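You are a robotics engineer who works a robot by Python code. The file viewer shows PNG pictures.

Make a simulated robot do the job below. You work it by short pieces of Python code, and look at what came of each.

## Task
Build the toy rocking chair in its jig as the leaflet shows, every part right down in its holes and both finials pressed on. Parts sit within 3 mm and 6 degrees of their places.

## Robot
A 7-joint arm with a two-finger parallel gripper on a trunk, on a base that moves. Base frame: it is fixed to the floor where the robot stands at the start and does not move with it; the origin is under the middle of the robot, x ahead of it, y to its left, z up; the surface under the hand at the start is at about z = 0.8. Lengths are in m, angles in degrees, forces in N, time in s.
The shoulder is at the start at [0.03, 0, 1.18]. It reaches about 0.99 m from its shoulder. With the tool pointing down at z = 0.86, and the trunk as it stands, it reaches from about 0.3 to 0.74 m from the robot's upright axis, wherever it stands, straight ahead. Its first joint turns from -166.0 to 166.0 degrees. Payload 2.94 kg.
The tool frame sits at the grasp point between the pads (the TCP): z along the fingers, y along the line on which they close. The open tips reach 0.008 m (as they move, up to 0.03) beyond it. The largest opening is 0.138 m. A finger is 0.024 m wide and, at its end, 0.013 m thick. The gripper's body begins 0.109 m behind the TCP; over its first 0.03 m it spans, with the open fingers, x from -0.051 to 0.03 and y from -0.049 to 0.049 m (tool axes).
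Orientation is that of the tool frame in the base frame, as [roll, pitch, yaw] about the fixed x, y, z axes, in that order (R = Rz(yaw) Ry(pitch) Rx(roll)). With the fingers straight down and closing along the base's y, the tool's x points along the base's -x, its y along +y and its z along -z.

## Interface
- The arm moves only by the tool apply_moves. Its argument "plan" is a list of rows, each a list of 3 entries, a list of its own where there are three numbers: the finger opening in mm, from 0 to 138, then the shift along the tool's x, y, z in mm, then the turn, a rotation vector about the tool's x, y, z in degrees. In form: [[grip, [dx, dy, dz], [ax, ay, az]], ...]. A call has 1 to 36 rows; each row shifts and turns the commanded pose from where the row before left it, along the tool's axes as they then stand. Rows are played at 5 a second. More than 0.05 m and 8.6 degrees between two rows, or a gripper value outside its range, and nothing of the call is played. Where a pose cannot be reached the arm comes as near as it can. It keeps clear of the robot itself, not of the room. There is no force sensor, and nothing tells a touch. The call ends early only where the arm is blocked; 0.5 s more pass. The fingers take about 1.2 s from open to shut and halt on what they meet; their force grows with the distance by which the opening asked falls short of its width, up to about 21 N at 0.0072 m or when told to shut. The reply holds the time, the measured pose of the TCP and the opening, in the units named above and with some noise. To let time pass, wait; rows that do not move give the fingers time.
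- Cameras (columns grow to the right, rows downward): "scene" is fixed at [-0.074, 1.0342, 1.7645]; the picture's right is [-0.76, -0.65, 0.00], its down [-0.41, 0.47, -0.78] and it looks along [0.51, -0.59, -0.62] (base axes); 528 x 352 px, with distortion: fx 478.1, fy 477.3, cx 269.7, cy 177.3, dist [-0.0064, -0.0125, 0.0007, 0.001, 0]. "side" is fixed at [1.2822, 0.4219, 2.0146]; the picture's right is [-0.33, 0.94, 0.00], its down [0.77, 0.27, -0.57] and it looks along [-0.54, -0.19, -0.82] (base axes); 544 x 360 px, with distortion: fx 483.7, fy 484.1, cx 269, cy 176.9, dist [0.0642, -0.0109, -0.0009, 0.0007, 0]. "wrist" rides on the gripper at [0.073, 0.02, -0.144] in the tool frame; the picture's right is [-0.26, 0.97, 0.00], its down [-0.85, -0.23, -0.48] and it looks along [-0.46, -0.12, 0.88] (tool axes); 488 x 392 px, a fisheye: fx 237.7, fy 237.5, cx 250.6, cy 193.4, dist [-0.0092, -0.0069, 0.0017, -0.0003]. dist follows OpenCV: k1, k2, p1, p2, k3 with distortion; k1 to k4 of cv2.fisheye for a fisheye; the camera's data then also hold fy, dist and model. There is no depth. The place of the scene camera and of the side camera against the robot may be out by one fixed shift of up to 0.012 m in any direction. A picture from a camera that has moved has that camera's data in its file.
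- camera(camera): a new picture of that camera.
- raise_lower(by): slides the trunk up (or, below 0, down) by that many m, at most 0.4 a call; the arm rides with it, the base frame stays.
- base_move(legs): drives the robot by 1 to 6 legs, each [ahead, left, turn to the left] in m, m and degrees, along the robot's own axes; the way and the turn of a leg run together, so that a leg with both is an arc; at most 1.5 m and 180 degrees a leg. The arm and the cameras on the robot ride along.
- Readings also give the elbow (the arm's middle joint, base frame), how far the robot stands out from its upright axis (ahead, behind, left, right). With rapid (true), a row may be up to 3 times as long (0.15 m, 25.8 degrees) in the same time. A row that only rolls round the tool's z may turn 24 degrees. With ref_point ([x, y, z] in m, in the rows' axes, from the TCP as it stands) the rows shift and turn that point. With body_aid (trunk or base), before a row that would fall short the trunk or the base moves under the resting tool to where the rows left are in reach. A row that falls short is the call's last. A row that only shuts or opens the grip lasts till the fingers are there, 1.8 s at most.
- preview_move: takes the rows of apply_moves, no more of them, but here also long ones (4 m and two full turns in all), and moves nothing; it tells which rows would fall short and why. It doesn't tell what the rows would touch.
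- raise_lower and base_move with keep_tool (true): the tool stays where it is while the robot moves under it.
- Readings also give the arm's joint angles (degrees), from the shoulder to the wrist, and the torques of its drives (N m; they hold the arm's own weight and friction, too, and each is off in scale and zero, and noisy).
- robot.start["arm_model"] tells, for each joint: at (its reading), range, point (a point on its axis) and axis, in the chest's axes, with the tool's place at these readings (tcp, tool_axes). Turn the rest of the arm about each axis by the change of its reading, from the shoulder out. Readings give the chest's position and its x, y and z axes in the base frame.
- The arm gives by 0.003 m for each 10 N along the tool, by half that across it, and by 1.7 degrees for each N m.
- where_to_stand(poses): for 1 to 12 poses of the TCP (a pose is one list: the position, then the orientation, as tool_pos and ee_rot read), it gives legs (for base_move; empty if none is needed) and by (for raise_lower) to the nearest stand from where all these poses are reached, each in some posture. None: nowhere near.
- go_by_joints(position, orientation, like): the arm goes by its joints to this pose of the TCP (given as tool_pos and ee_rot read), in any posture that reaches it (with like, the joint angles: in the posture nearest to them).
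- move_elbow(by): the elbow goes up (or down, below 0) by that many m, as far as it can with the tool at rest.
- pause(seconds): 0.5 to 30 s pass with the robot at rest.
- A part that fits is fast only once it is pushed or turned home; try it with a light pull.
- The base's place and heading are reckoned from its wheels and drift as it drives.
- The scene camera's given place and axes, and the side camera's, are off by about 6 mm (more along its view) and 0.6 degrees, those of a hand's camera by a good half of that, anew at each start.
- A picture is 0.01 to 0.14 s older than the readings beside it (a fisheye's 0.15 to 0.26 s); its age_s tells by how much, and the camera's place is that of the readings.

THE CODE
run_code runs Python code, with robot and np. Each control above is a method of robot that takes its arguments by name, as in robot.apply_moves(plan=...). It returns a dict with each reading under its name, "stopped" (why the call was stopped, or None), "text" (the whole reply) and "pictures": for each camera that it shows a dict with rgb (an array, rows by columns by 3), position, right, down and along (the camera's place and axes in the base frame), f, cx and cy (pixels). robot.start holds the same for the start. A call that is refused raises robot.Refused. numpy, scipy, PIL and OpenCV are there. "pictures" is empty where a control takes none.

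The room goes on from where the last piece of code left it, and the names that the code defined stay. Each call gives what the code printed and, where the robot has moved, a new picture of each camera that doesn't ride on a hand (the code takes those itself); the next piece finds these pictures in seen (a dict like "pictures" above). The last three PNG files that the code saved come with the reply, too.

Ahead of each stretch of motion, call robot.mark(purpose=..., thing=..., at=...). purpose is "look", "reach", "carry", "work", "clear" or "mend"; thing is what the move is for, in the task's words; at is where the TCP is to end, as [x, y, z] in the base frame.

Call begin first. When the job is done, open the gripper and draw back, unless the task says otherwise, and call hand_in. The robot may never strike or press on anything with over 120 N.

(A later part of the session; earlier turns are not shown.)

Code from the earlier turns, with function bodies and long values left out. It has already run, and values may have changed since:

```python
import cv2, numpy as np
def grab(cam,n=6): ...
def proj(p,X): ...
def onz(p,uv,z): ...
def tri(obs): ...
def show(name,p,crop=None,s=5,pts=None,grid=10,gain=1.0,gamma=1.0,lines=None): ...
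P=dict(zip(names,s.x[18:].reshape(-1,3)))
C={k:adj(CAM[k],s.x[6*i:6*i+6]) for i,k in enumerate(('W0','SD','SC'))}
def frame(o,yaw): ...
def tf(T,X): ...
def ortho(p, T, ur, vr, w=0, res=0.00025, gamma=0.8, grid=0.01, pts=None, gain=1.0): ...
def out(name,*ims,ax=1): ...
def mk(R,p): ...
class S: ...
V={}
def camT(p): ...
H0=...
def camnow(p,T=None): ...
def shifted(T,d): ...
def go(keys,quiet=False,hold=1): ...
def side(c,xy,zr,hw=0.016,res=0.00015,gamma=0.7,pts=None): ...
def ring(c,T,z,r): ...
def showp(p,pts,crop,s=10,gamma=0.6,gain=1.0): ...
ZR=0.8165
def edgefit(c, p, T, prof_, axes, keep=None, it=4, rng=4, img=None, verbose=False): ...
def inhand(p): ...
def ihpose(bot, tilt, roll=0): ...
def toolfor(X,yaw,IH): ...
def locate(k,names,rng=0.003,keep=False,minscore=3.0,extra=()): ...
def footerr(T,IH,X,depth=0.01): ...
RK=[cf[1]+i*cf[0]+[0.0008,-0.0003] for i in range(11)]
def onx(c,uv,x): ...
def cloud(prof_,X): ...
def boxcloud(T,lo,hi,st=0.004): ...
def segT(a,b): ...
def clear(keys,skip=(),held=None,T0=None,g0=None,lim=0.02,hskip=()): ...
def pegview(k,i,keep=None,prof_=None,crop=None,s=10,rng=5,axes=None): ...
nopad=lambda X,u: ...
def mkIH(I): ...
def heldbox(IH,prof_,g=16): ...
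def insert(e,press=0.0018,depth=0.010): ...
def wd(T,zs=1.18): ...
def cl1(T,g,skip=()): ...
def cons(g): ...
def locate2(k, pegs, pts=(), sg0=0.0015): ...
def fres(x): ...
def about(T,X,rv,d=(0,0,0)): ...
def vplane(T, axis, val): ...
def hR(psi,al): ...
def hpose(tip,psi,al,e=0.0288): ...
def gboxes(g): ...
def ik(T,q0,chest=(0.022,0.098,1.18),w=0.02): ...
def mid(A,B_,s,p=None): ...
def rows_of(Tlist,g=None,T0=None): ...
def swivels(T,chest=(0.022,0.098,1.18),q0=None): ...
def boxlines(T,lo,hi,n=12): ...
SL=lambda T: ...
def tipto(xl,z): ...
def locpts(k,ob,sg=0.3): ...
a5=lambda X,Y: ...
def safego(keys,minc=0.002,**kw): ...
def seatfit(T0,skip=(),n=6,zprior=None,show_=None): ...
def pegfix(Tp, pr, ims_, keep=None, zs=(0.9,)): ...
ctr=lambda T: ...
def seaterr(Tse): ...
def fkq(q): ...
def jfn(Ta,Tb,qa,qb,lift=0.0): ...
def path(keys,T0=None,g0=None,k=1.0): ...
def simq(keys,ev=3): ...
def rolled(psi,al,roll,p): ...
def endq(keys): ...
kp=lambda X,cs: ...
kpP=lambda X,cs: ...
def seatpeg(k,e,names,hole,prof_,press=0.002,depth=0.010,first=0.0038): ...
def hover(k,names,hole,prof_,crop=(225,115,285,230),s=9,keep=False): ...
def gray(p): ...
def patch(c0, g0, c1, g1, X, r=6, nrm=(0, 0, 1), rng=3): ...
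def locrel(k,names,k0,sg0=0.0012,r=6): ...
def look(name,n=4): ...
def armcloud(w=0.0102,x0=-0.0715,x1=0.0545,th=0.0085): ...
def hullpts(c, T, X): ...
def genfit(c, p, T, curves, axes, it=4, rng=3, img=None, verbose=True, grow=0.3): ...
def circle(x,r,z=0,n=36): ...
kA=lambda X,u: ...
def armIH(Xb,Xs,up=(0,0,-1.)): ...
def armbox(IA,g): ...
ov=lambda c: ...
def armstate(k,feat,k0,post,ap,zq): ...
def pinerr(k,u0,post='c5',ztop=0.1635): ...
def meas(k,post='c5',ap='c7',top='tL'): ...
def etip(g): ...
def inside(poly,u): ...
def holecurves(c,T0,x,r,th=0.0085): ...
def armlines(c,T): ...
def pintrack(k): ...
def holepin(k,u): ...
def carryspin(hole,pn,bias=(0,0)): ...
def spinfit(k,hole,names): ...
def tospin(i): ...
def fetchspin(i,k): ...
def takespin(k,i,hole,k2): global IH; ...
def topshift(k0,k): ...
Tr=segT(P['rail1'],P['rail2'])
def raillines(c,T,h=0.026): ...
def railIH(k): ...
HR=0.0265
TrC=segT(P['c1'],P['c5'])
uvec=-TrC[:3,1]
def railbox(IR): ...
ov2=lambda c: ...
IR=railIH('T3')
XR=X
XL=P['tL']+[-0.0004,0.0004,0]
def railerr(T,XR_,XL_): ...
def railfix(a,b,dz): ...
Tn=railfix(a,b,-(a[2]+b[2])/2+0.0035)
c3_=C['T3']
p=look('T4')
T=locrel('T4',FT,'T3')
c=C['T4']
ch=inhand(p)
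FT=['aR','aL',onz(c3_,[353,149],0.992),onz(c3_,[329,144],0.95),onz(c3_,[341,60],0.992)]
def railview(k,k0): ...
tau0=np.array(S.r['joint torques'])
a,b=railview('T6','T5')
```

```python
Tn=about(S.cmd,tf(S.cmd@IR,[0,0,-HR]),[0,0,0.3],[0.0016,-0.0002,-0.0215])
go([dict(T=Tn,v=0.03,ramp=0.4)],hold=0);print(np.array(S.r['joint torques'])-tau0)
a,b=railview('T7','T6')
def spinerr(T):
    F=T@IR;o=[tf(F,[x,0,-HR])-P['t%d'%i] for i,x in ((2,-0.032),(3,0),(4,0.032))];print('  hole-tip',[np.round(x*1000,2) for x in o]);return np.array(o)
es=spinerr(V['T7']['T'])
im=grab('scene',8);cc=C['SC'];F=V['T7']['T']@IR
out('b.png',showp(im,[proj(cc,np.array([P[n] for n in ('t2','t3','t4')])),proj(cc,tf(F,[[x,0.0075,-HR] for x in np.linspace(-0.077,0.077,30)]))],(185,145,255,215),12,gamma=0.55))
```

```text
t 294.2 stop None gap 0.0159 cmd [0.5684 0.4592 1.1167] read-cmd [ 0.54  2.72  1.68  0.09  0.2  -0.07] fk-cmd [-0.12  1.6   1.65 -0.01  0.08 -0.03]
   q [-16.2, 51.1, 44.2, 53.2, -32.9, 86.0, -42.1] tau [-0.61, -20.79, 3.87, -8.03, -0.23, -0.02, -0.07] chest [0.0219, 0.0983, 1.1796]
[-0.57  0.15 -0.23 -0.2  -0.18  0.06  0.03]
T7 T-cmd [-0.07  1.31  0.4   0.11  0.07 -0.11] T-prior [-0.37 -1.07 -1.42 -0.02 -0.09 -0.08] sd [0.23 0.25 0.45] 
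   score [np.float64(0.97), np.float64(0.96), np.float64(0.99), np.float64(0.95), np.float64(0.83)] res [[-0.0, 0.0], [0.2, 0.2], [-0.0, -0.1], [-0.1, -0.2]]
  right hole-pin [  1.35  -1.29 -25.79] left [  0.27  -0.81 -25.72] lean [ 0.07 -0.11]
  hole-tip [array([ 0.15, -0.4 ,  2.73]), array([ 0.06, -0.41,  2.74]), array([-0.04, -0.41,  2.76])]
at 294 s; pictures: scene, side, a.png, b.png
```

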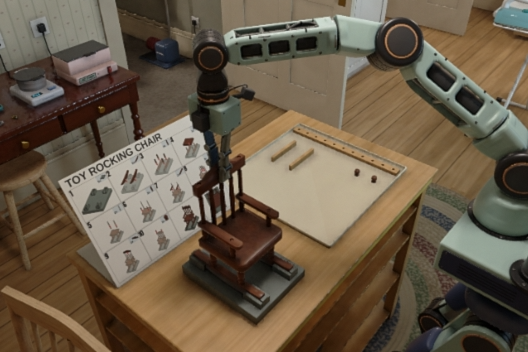

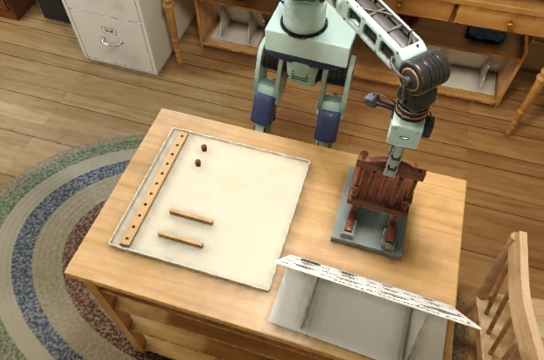

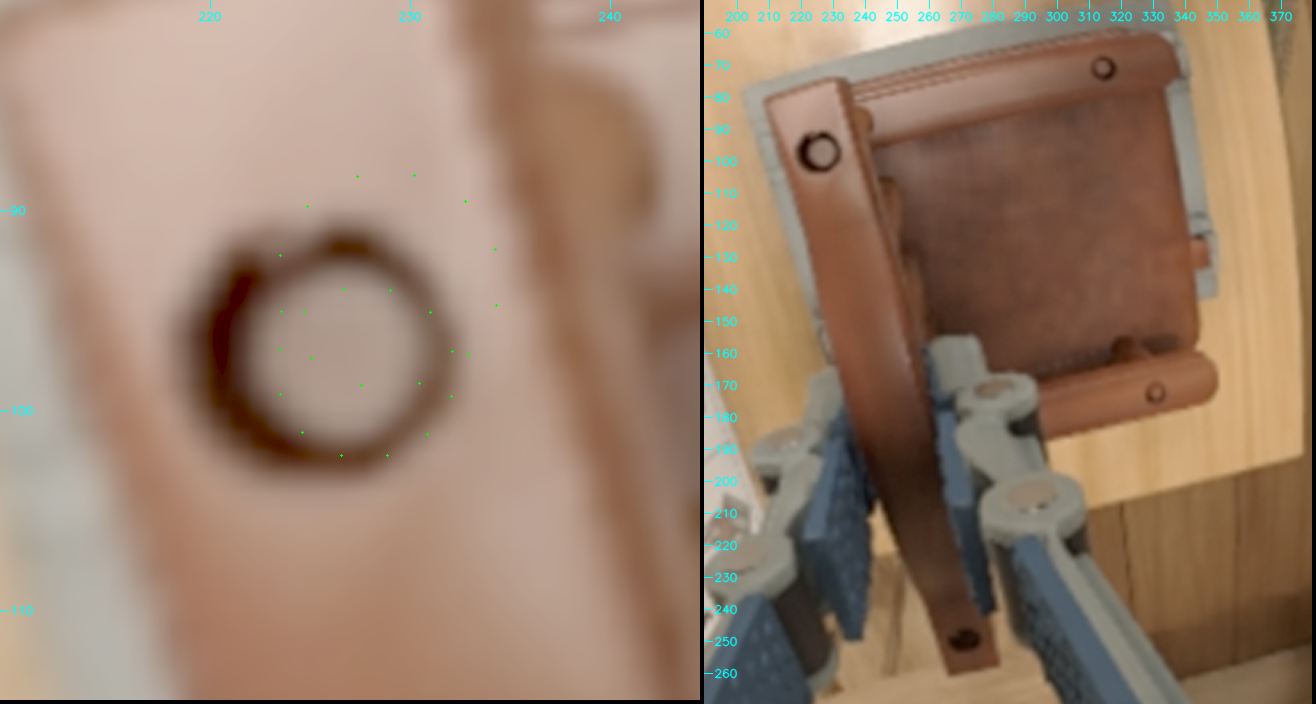

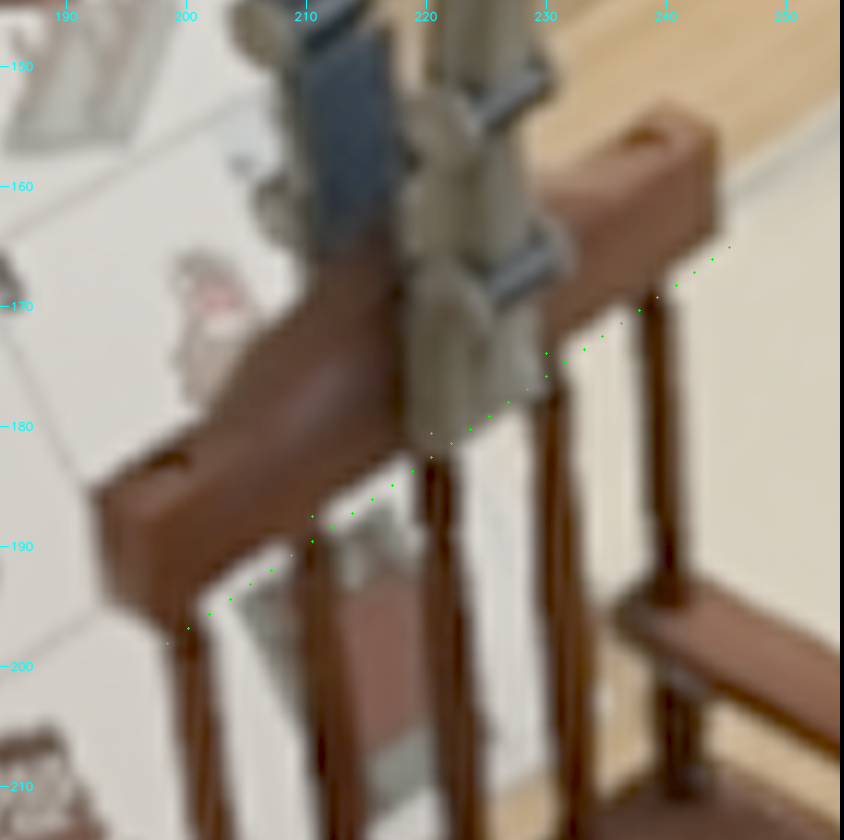

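```python
go([dict(T=shifted(S.cmd,[0,0.0001,-0.009]),v=0.012,ramp=0.3)],hold=0);d=np.array(S.r['joint torques'])-tau0;print(d)
a,b=railview('T8','T7');es=spinerr(V['T8']['T']);railIH('T8')
if d[1]<1.2 and d[3]<0.9:
    go([dict(T=shifted(S.cmd,[0,0,-0.0085]),v=0.012,ramp=0.3)],hold=0);print(np.array(S.r['joint torques'])-tau0)
    a,b=railview('T9','T8');es=spinerr(V['T9']['T']);railIH('T9')
```

```text
t 295.7 stop None gap 0.0159 cmd [0.5684 0.4593 1.1077] read-cmd [-0.96  1.12  1.88  0.09  0.2  -0.07] fk-cmd [-2.07  1.33  1.17  0.09  0.09 -0.02]
   q [-15.7, 51.0, 44.1, 55.2, -32.8, 84.3, -41.6] tau [-0.09, -20.16, 4.31, -8.26, -0.08, -0.11, -0.17] chest [0.0218, 0.0981, 1.1796]
[-0.05  0.78  0.21 -0.43 -0.03 -0.03 -0.07]
T8 T-cmd [-1.55  1.94 -0.65  0.11  0.03 -0.23] T-prior [-0.42  0.28 -2.71 -0.03 -0.08 -0.18] sd [0.2  0.25 0.39] 
   score [np.float64(0.98), np.float64(0.94), np.float64(0.99), np.float64(0.98), np.float64(0.91)] res [[-0.0, -0.1], [-0.0, -0.1], [0.0, 0.0], [-0.1, 0.0], [0.1, 0.2]]
  right hole-pin [ -0.24  -0.57 -35.84] left [ -1.05  -0.08 -35.77] lean [ 0.03 -0.11]
  hole-tip [array([-1.37,  0.32, -7.32]), array([-1.4 ,  0.32, -7.31]), array([-1.42,  0.32, -7.29])]
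holes [225.16  97.1 ] [271.94 248.14] 2.8 1.5 [64.1 -0.5  8.9] [-63.9   1.3   8.9]
t 296.9 stop None gap 0.0159 cmd [0.5684 0.4593 1.0992] read-cmd [-0.36  0.32  6.78  0.01 -0.2  -0.07] fk-cmd [-1.    0.38  8.24  0.18 -0.12 -0.06]
   q [-15.6, 51.1, 44.0, 55.6, -32.9, 83.7, -41.5] tau [-0.15, -14.48, 2.31, -4.32, -0.12, -0.06, -0.03] chest [0.0218, 0.0971, 1.1808]
[-0.11  6.46 -1.79  3.51 -0.07  0.02  0.07]
T9 T-cmd [-1.47  1.54  4.39  0.1  -0.09 -0.23] T-prior [-0.55  0.23 -3.42 -0.04  0.08 -0.16] sd [0.2  0.21 0.34] 
   score [np.float64(0.96), np.float64(0.96), np.float64(0.99), np.float64(0.97), np.float64(0.95)] res [[-0.1, 0.0], [-0.1, 0.0], [-0.0, 0.0], [0.1, -0.1], [0.1, -0.0]]
  right hole-pin [ -0.08  -0.97 -39.28] left [ -0.89  -0.48 -39.25] lean [-0.09 -0.1 ]
  hole-tip [array([ -1.22,  -0.08, -10.77]), array([ -1.24,  -0.08, -10.76]), array([ -1.27,  -0.08, -10.76])]
holes [225.31  95.84] [271.72 248.18] 2.7 1.8 [64.9 -0.   8. ] [-63.1   1.2   8. ]
at 297 s; pictures: scene, side, a.png
```

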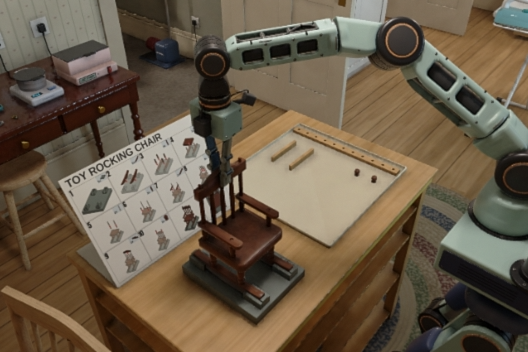

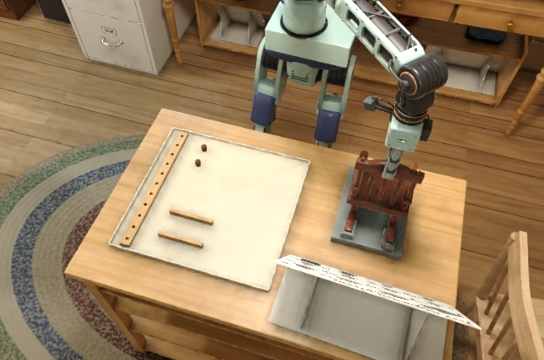

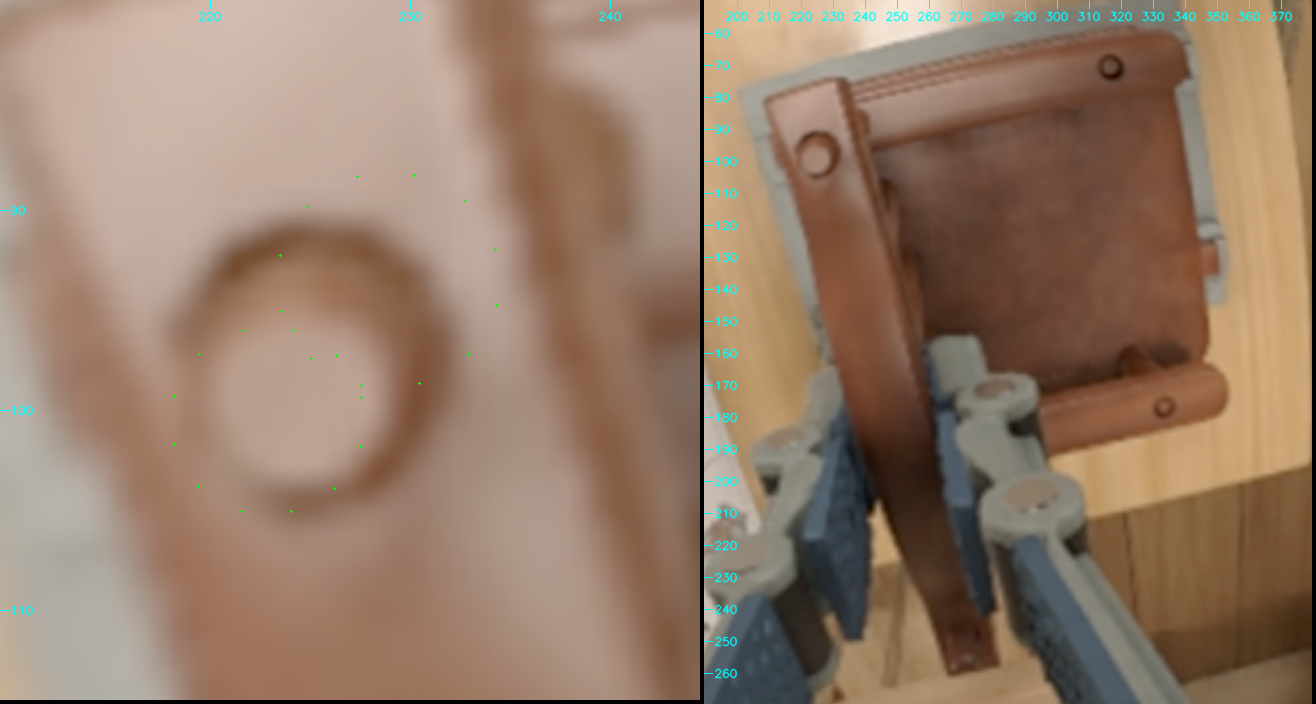

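```python
p=V['T9'];ch=inhand(p)
ims=[showp(p,[proj(ch,tf(IR,circle(0.064,0.0028,h)))[::3] for h in (0,0.012)],(255,235,290,272),20,gamma=0.5),show(None,V['T6'],(255,235,290,272),20,gamma=0.5)]
out('a.png',*ims)
im=grab('scene',10);cc=C['SC']
out('b.png',showp(im,[proj(cc,tf(TrC,[[x,0.0075,z] for x in np.linspace(-0.077,0.077,30) for z in (0,-HR)])),proj(cc,np.array([P['tR'],P['tL']]))],(185,145,255,215),14,gamma=0.55))
```

```text
at 297 s; pictures: a.png, b.png
```

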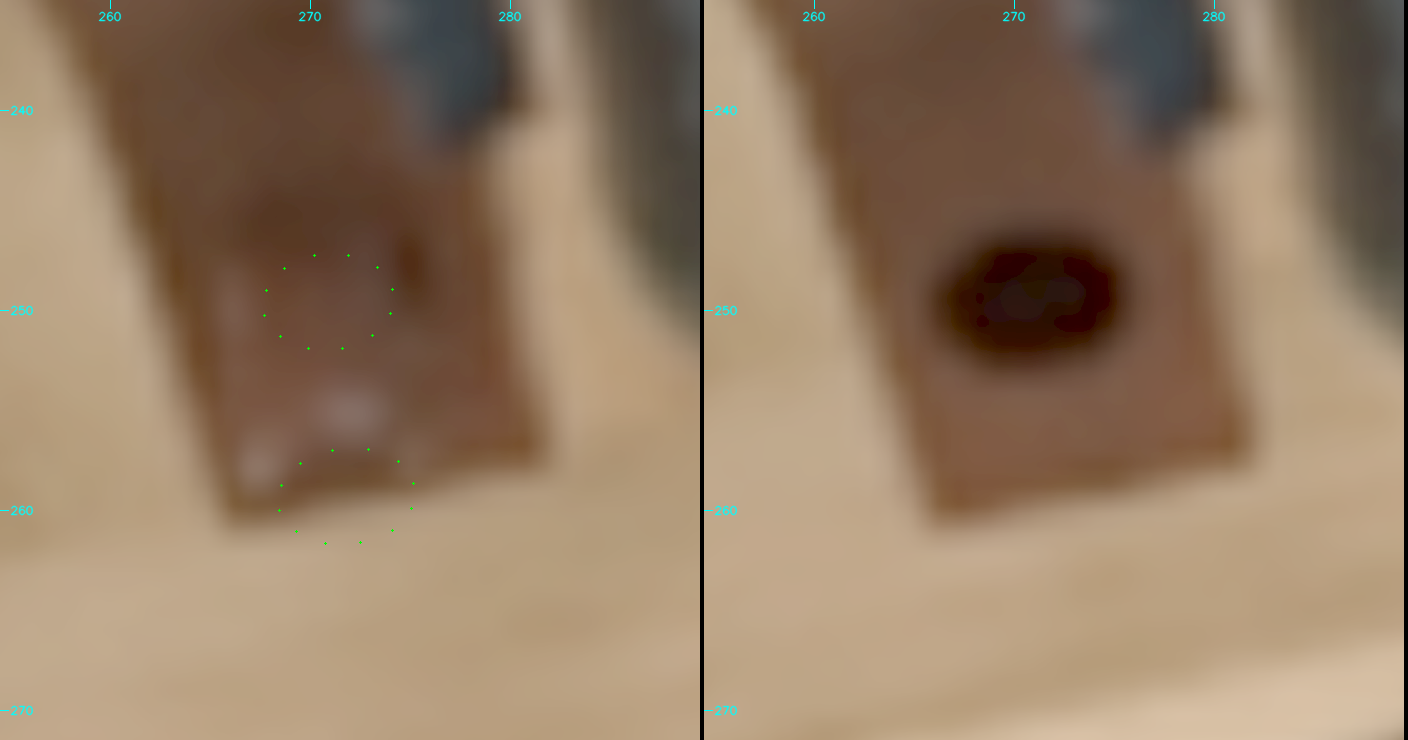

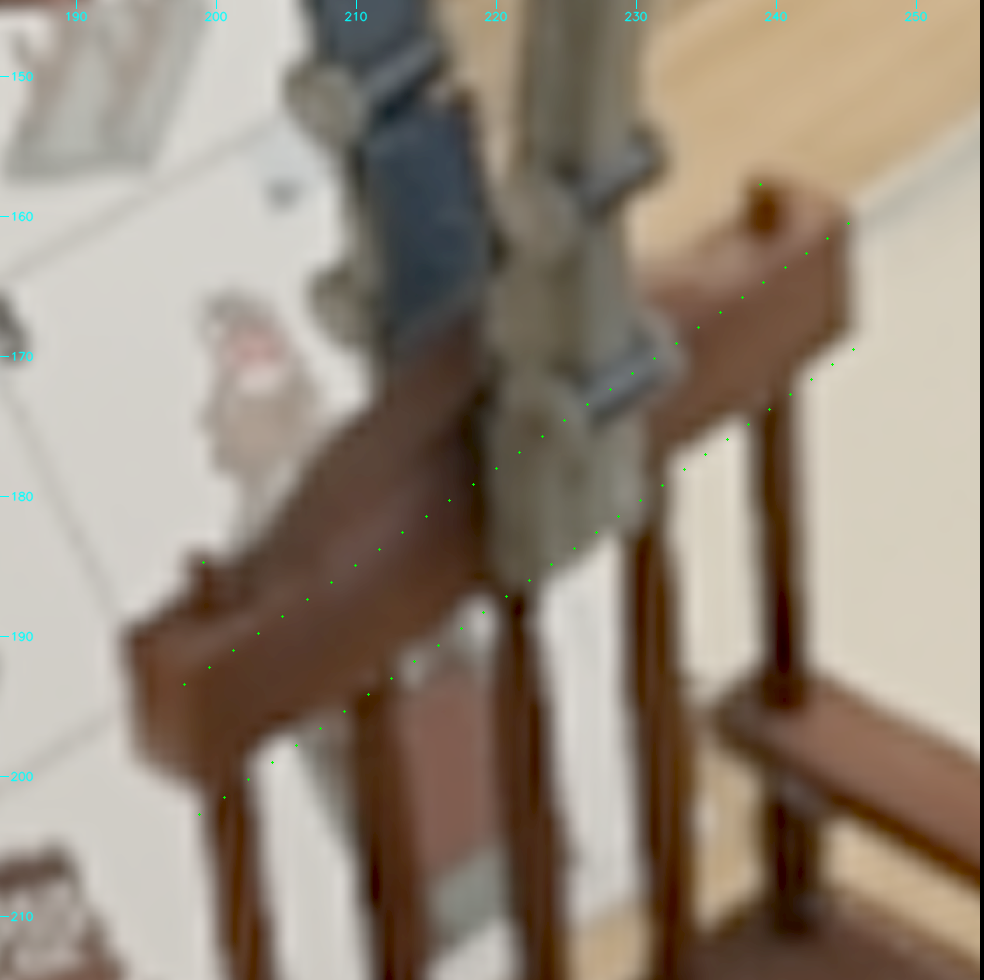

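```python
ims=[]
for k in ('T7','T8','T9'):
    q=dict(V[k]);f=V[k]['frgb'];sub=f[238:266,258:286];lo,hi=np.percentile(sub,1),np.percentile(sub,60);q['rgb']=np.clip((f-lo)/(hi-lo)*200,0,255).astype(np.uint8)
    ims.append(showp(q,[proj(ch,tf(IR,[[0.064,0,h] for h in (-0.006,-0.003,0,0.003,0.006,0.009,0.012)]))],(258,238,286,266),18,gamma=1))
out('a.png',*ims)
for k in ('T5','T6','T7','T8','T9'): print(k,V[k]['cmd'][2,3],V[k]['read'][2,3],V[k]['fk'][2,3],(camT(V[k])@np.linalg.inv(H0))[2,3],V[k]['T'][2,3])
im=grab('side',10);cc=C['SD']
out('b.png',showp(im,[proj(cc,tf(TrC,[[x,-0.0075,z] for x in np.linspace(-0.077,0.077,30) for z in (0,-HR)])),proj(cc,np.array([P['tR'],P['tL']]))],(345,145,435,215),12,gamma=0.7))
```

```text
T5 1.1442209501035114 1.145 1.1454866412879643 1.1461836461123265 1.144023699426302
T6 1.1382209501035114 1.1384 1.1394557932716984 1.1416766965320424 1.1390294117052953
T7 1.1167209501035114 1.1184 1.118373626263186 1.118813616937732 1.1171178605894665
T8 1.1077209501035115 1.1096 1.1088873537841701 1.1106168160823364 1.1070669437148928
T9 1.0992209501035115 1.106 1.1074650219018891 1.1079013050634998 1.103608811159922
at 297 s; pictures: a.png, b.png
```

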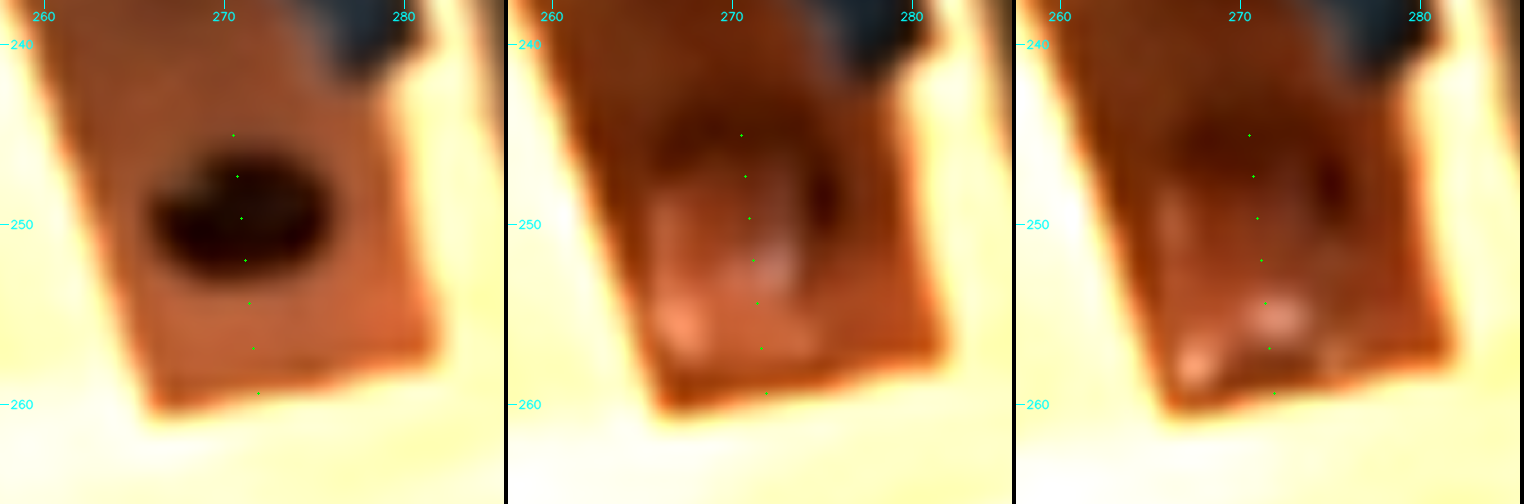

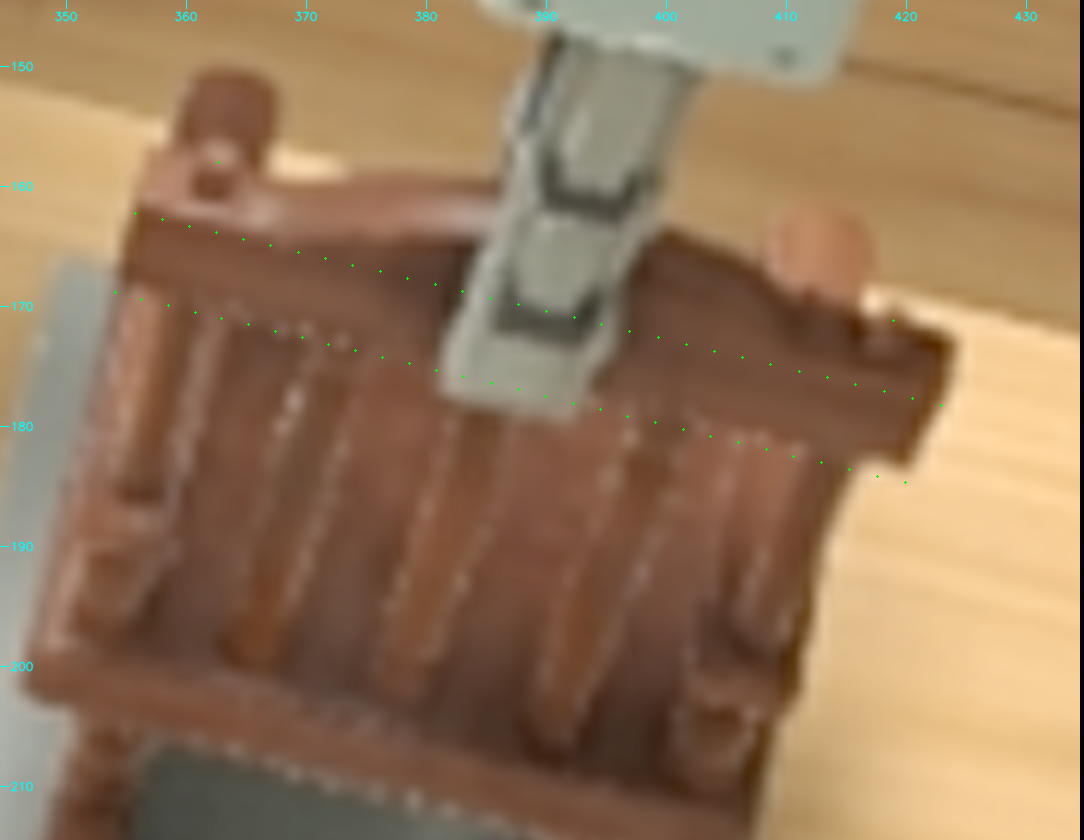

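```python
ims=[]
cand=[]
for k in V:
    if k[0] in 'TN' and k not in ('N1a','N5a'): continue
    c=C.get(k) or camnow(V[k])
    for i in (2,5,7,6,8):
        if i in (6,8) and list(V).index(k)>list(V).index('P1'): continue
        X=np.r_[RK[i],ZR+0.13];u=proj(c,X);d=c['position']-X;el=np.degrees(np.arctan2(d[2],np.hypot(*d[:2])))
        if 30<u[0]<460 and 10<u[1]<300 and np.hypot(u[0]-250,u[1]-193)<235 and el<42 and np.linalg.norm(d)<0.3: cand.append((round(el),k,i,round(np.linalg.norm(d),2),np.round(u)))
print(sorted(cand,key=lambda x:x[0])[:30])
for el,k,i,_,_ in [x for x in sorted(cand,key=lambda x:x[0])[:9]]+[(0,'R1',2,0,0)]:
    c=dict(C.get(k) or camnow(V[k]));c['rgb']=V[k]['rgb'];c['position']=c['position']-[0,0,ZR]
    im=side(c,RK[i],(0.105,0.17),hw=0.008,res=0.0001,pts=[(0,0.135),(0,0.125)]);cv2.putText(im,'%s p%d'%(k,i),(5,640),0,0.5,(255,255,0),1);ims.append(im)
out('a.png',*ims)
```

```text
[(-13, 'S3', 6, np.float64(0.26), array([375., 291.])), (-12, 'S3', 7, np.float64(0.28), array([367., 265.])), (-11, 'S2', 7, np.float64(0.28), array([379., 269.])), (-11, 'S2', 6, np.float64(0.26), array([384., 296.])), (-8, 'S1', 5, np.float64(0.27), array([369., 286.])), (-7, 'S1', 6, np.float64(0.29), array([366., 260.])), (-3, 'S4', 7, np.float64(0.29), array([310., 265.])), (-3, 'S4', 6, np.float64(0.26), array([316., 290.])), (21, 'L1', 5, np.float64(0.29), array([285., 295.])), (26, 'P2a', 7, np.float64(0.16), array([272., 290.])), (26, 'P2b', 7, np.float64(0.16), array([275., 289.])), (34, 'L1', 2, np.float64(0.18), array([266., 243.])), (34, 'L3a', 8, np.float64(0.1), array([241., 242.])), (34, 'L3b', 8, np.float64(0.1), array([241., 242.])), (35, 'L2a', 2, np.float64(0.09), array([226., 257.])), (35, 'L2b', 2, np.float64(0.09), array([226., 257.])), (42, 'N5a',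 5, np.float64(0.13), array([253., 242.]))]
at 297 s; pictures: a.png
```

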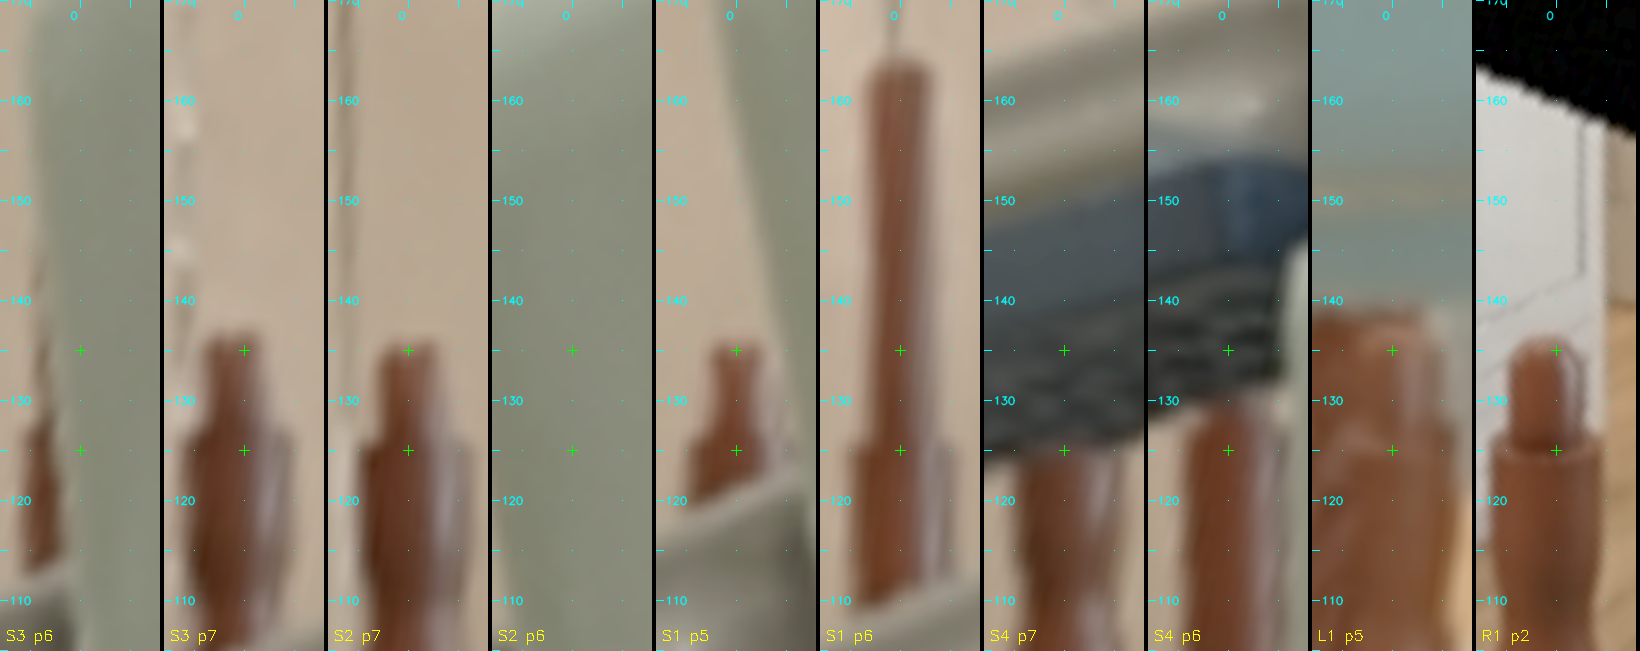

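```python
ims=[]
for k,sgn in (('S1',1),('S2',1),('S4',1),('A5a',-1),('A1a',-1),('N9a',-1)):
    c=dict(C.get(k) or camnow(V[k]));c['rgb']=V[k]['rgb']
    Tq=Tr@mk(np.array([[1,0,0],[0,0,1],[0,-1,0.]]).T,[0,sgn*0.0075,0])
    im=ortho(c,Tq,(-0.09,0.09),(-0.035,0.02),0,res=0.00022,grid=0.005);cv2.putText(im,k,(30,240),0,0.5,(255,255,0),1);ims.append(im);print(k,np.round(tf(np.linalg.inv(Tr),c['position']),3))
out('a.png',np.concatenate(ims[:3],0),np.concatenate(ims[3:],0))
```

```text
S1 [-0.087 -0.029  0.077]
S2 [-0.033 -0.019  0.062]
S4 [-0.048 -0.022  0.099]
A5a [-0.175 -0.237  0.165]
A1a [-0.039 -0.212  0.155]
N9a [-0.102 -0.222  0.204]
at 297 s; pictures: a.png
```

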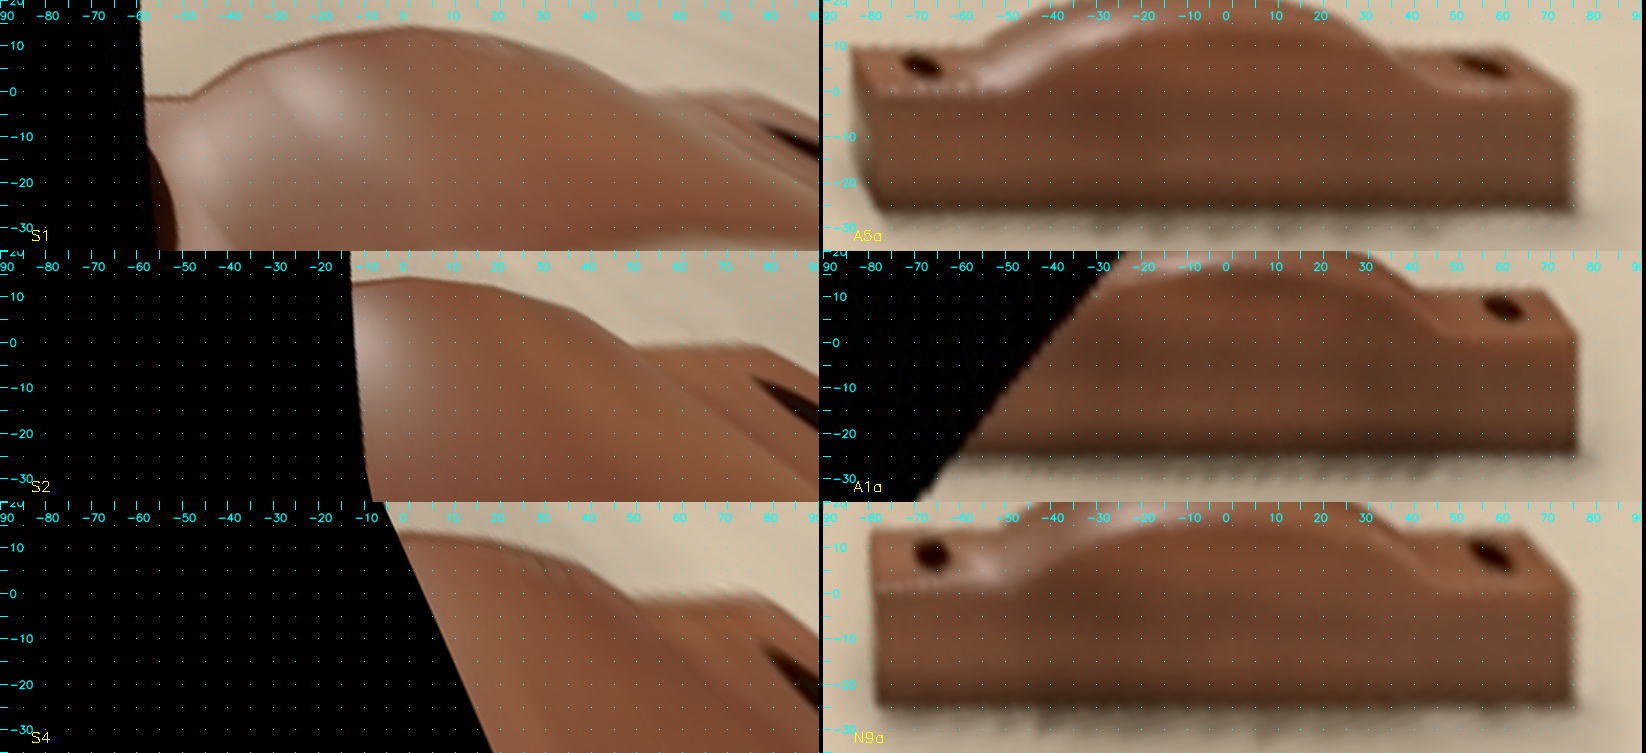

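```python
robot.mark(purpose='work',thing='top rail',at=[0.5697,0.4595,1.104])
T1=shifted(S.cmd,[0.0015,0.0002,0.002]);T2=shifted(T1,[0,0,-0.006])
go([dict(T=T1,D=0.2,ramp=0.3),dict(T=T2,v=0.012,ramp=0.3)],hold=0);print(np.array(S.r['joint torques'])-tau0)
a,b=railview('T10','T9')
ims=[]
for k in ('T9','T10'):
    q=dict(V[k]);f=V[k]['frgb'];sub=f[238:266,258:286];lo,hi=np.percentile(sub,1),np.percentile(sub,75);q['rgb']=np.clip((f-lo)/(hi-lo)*220,0,255).astype(np.uint8)
    ims.append(showp(q,[proj(ch,tf(IR,[[0.064,0,h] for h in (0,0.003,0.006,0.009,0.012)]))],(258,238,286,266),18,gamma=1))
    print(k,V[k]['cmd'][2,3],V[k]['read'][2,3],V[k]['fk'][2,3],(camT(V[k])@np.linalg.inv(H0))[2,3],V[k]['T'][2,3])
out('b.png',*ims)
```

```text
t 298.4 stop None gap 0.0159 cmd [0.5699 0.4595 1.0952] read-cmd [-1.26 -0.08 10.68  0.11 -0.3  -0.07] fk-cmd [-1.43  0.03 11.92  0.32 -0.26 -0.08]
   q [-15.6, 51.2, 43.9, 55.5, -32.9, 83.5, -41.6] tau [-0.09, -12.2, 1.57, -3.24, -0.19, -0.05, -0.07] chest [0.0214, 0.0968, 1.1808]
[-0.05  8.74 -2.53  4.59 -0.14  0.03  0.03]
T10 T-cmd [-2.4   1.48  7.54  0.19 -0.08 -0.22] T-prior [-1.03  1.4  -4.05 -0.09  0.18 -0.14] sd [0.22 0.23 0.38] 
   score [np.float64(0.97), np.float64(0.98), np.float64(0.99), np.float64(0.91), np.float64(0.92)] res [[-0.0, -0.1], [-0.2, 0.1], [0.1, 0.0], [0.2, -0.1], [-0.0, 0.1]]
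  right hole-pin [  0.49  -0.78 -40.23] left [ -0.35  -0.3  -40.  ] lean [-0.08 -0.19]
T9 1.0992209501035115 1.106 1.1074650219018891 1.1079013050634998 1.103608811159922
T10 1.0952209501035115 1.1059 1.1071363926341347 1.1076261576665423 1.102758824636856
at 298 s; pictures: scene, side, a.png, b.png
```

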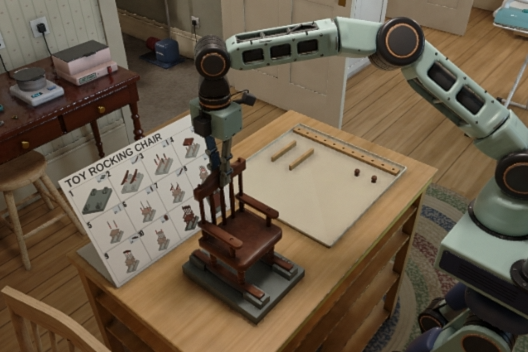

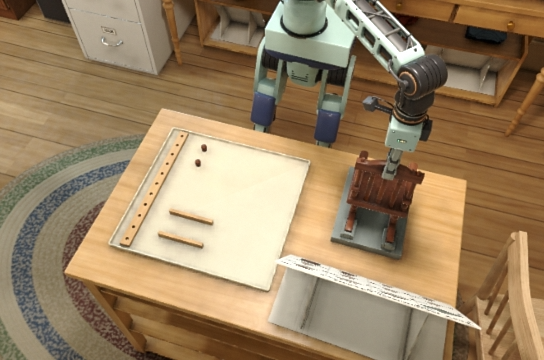

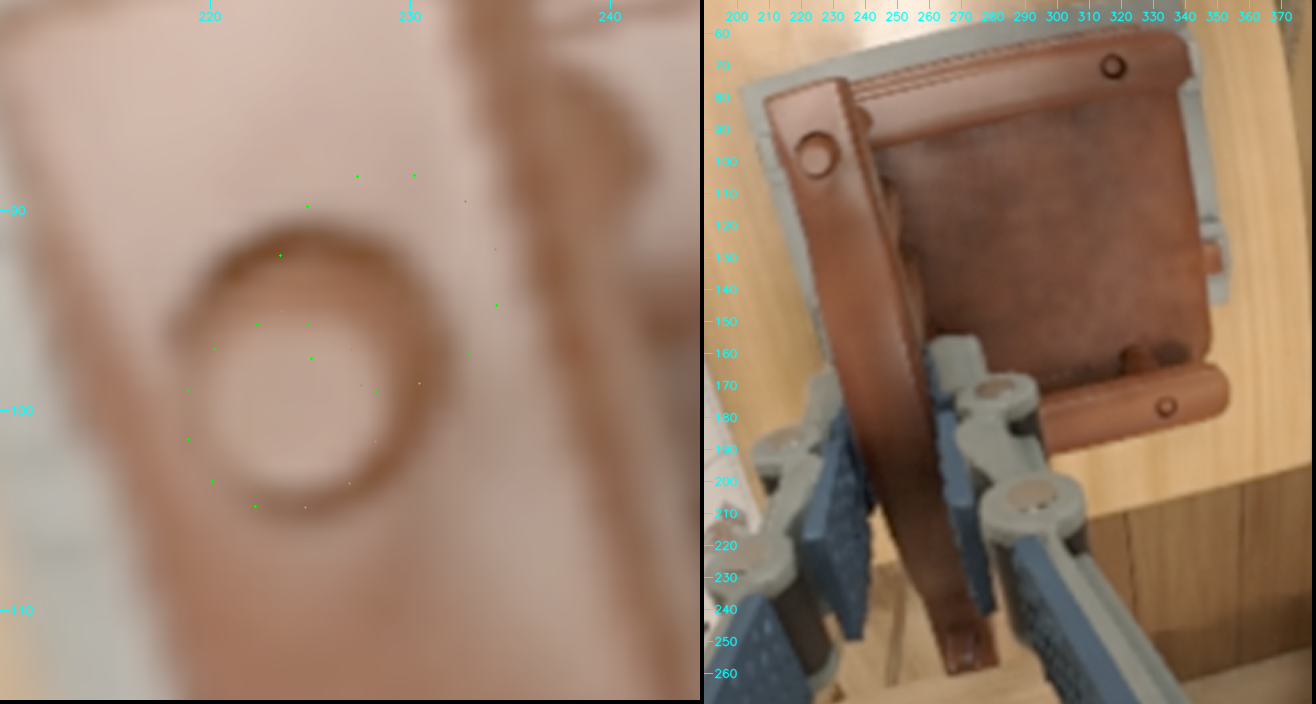

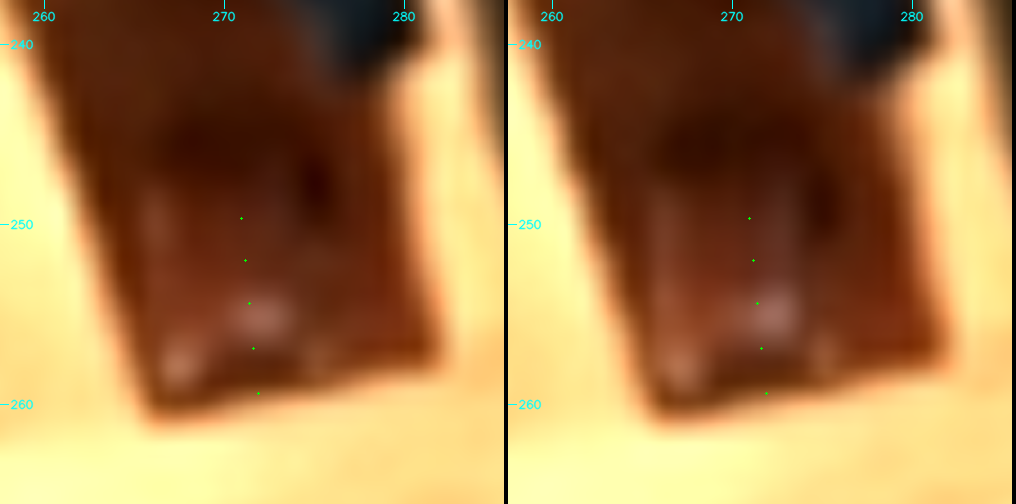

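```python
Xc=tf(V['T10']['T']@IR,[0,0,-HR])
Tl0=shifted(S.cmd,[-0.0005,0,0.003])
Tn=about(Tl0,tf(Tl0@IR,[0,0,-HR]),-2.3*uvec)
go([dict(T=Tn,D=0.4,ramp=0.3)],hold=0);print(np.array(S.r['joint torques'])-tau0)
a,b=railview('T11','T10')
ims=[]
for k in ('T10','T11'):
    q=dict(V[k]);f=V[k]['frgb'];sub=f[238:266,258:286];lo,hi=np.percentile(sub,1),np.percentile(sub,75);q['rgb']=np.clip((f-lo)/(hi-lo)*220,0,255).astype(np.uint8)
    ims.append(showp(q,[proj(ch,tf(IR,[[0.064,0,h] for h in (0,0.003,0.006,0.009,0.012)]))],(258,238,286,266),18,gamma=1))
    print(k,V[k]['cmd'][2,3],V[k]['read'][2,3],V[k]['fk'][2,3],(camT(V[k])@np.linalg.inv(H0))[2,3],V[k]['T'][2,3])
out('b.png',*ims)
```

```text
t 299.3 stop None gap 0.0159 cmd [0.5693 0.4608 1.0982] read-cmd [-1.21 -0.42  6.52  0.61 -0.28 -0.06] fk-cmd [-0.83 -0.1   8.48  0.63 -0.24 -0.1 ]
   q [-17.5, 52.0, 42.9, 53.3, -33.9, 85.7, -41.4] tau [-0.65, -15.21, 2.17, -4.56, -0.18, 0.07, -0.05] chest [0.0218, 0.0972, 1.1805]
[-0.61  5.73 -1.93  3.27 -0.13  0.15  0.05]
T11 T-cmd [-1.24  2.46  5.92  0.49 -0.09 -0.07] T-prior [-0.34  2.14 -1.67 -0.16  0.09  0.08] sd [0.24 0.35 0.47] 
   score [np.float64(0.98), np.float64(0.96), np.float64(0.99), np.float64(0.92), np.float64(0.96)] res [[0.1, 0.2], [0.4, -0.1], [-0.0, -0.0], [-0.1, 0.6], [-0.3, -0.3]]
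  right hole-pin [  1.32   0.42 -36.64] left [  0.15   0.83 -40.86] lean [-0.17  1.81]
T10 1.0952209501035115 1.1059 1.1071363926341347 1.1076261576665423 1.102758824636856
T11 1.0981754034282356 1.1047 1.106654738610278 1.1063462232923271 1.1040904121750195
at 299 s; pictures: scene, side, a.png, b.png
```

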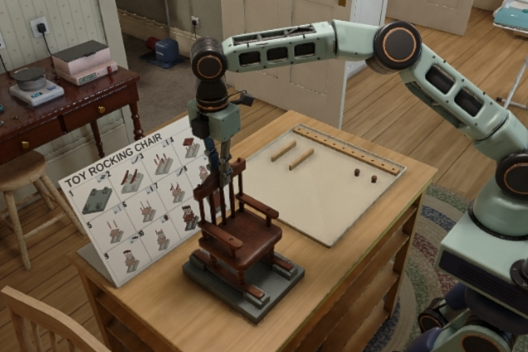

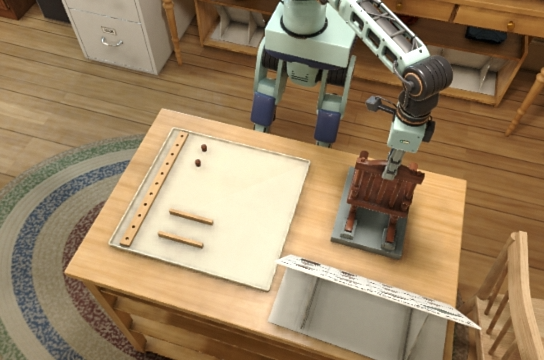

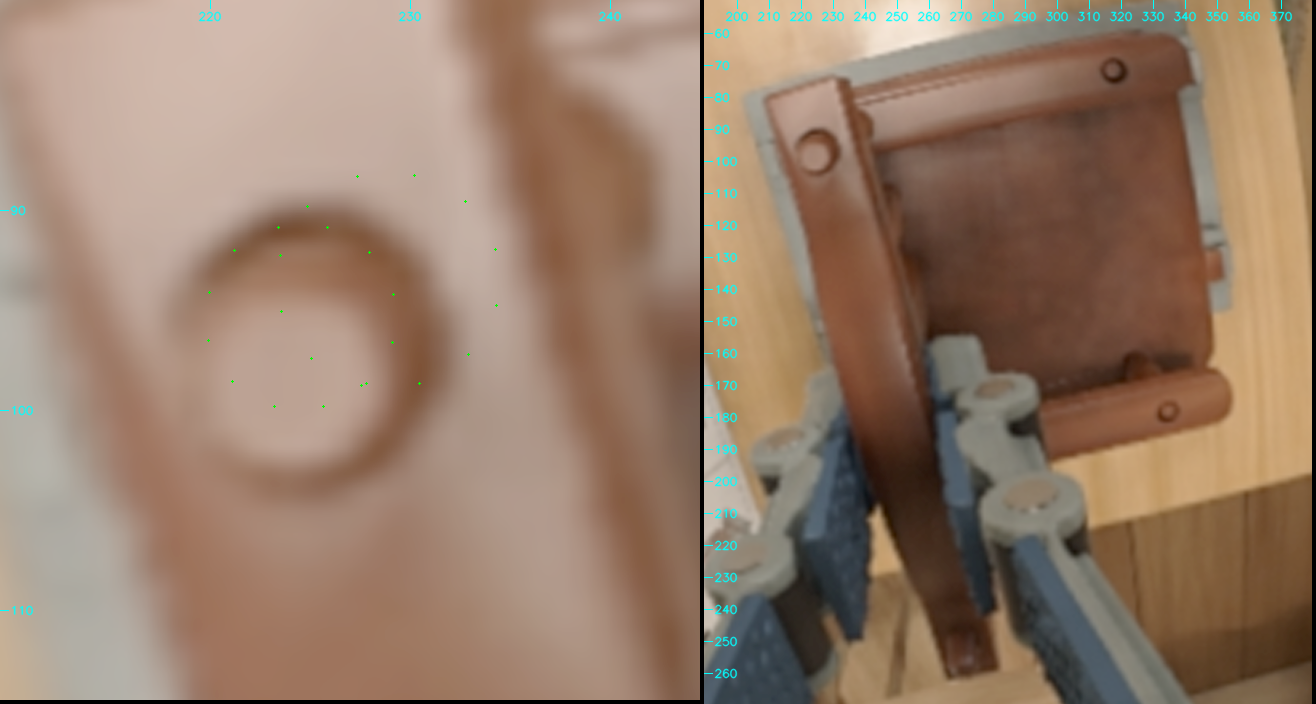

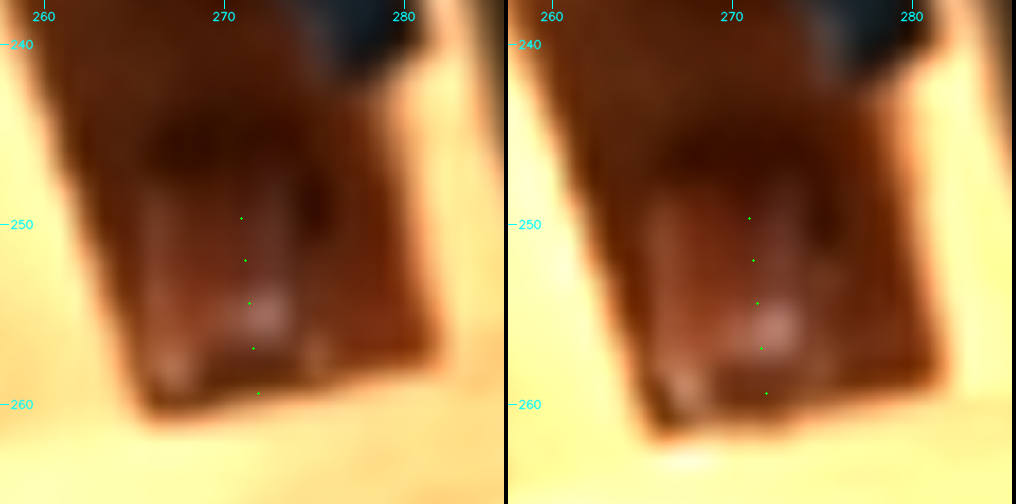

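```python
A_={'SC':grab('scene',16),'SD':grab('side',16)}
go([dict(T=Tl0,D=0.4,ramp=0.3)],hold=0);print(np.array(S.r['joint torques'])-tau0)
robot.camera(camera='scene')
B_={'SC':grab('scene',16),'SD':grab('side',16)}
def shift3(A_,B_,X,r=5):
    ob=[];o=[]
    for k in ('SC','SD'):
        u,s_=patch(C[k],gray(B_[k]),C[k],gray(A_[k]),X,r,rng=1.5);ob.append((C[k],u));o.append((np.round(u-proj(C[k],X),2).tolist(),round(float(s_),3)))
    Y,res=tri(ob);print(np.round((Y-X)*1000,2),o,res)
print('leaned minus level');
for x in (0.072,-0.072): shift3(A_,B_,tf(TrC,[x,0,-0.013]),7)
a,b=railview('T12','T10')
ims=[]
for k in ('T10','T11','T12'):
    q=dict(V[k]);f=V[k]['frgb'];sub=f[238:266,258:286];lo,hi=np.percentile(sub,1),np.percentile(sub,75);q['rgb']=np.clip((f-lo)/(hi-lo)*220,0,255).astype(np.uint8)
    ims.append(showp(q,[proj(ch,tf(IR,[[0.064,0,h] for h in (0,0.003,0.006,0.009,0.012)]))],(258,238,286,266),18,gamma=1))
    print(k,V[k]['cmd'][2,3],V[k]['read'][2,3],V[k]['fk'][2,3],(camT(V[k])@np.linalg.inv(H0))[2,3],V[k]['T'][2,3])
out('b.png',*ims)
```

```text
t 300.4 stop None gap 0.0159 cmd [0.5694 0.4595 1.0982] read-cmd [-0.86  1.62  7.68 -0.3  -0.01 -0.17] fk-cmd [-0.23  0.5   8.91 -0.18 -0.01 -0.17]
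   q [-16.2, 51.5, 43.5, 54.5, -32.9, 84.4, -41.7] tau [-1.05, -15.47, 3.08, -5.86, 0.04, -0.22, -0.16] chest [0.0221, 0.0972, 1.1806]
[-1.01  5.47 -1.02  1.97  0.09 -0.14 -0.06]
leaned minus level
[-0.2  -0.09 -0.24] [([0.12, 0.09], 0.995), ([-0.03, 0.0], 0.997)] [array([-0.02,  0.01]), array([-0.02, -0.02])]
[ 0.02 -0.09  0.02] [([0.03, -0.03], 0.998), ([-0.03, 0.0], 0.99)] [array([-0.01,  0.01]), array([-0.01, -0.01])]
T12 T-cmd [-1.95  1.    4.18 -0.11 -0.01 -0.29] T-prior [-1.07 -0.49 -4.17  0.04  0.02 -0.13] sd [0.23 0.25 0.41] 
   score [np.float64(0.98), np.float64(0.97), np.float64(0.99), np.float64(0.94), np.float64(0.96)] res [[0.1, 0.2], [0.1, 0.0], [-0.1, -0.1], [-0.3, 0.0], [0.0, -0.1]]
  right hole-pin [  0.32  -1.43 -40.26] left [ -0.36  -0.95 -40.69] lean [-0.01  0.11]
T10 1.0952209501035115 1.1059 1.1071363926341347 1.1076261576665423 1.102758824636856
T11 1.0981754034282356 1.1047 1.106654738610278 1.1063462232923271 1.1040904121750195
T12 1.0982209501035114 1.1059 1.1071346948623884 1.106934860083494 1.1023998234784345
at 300 s; pictures: scene, side, a.png, b.png
```

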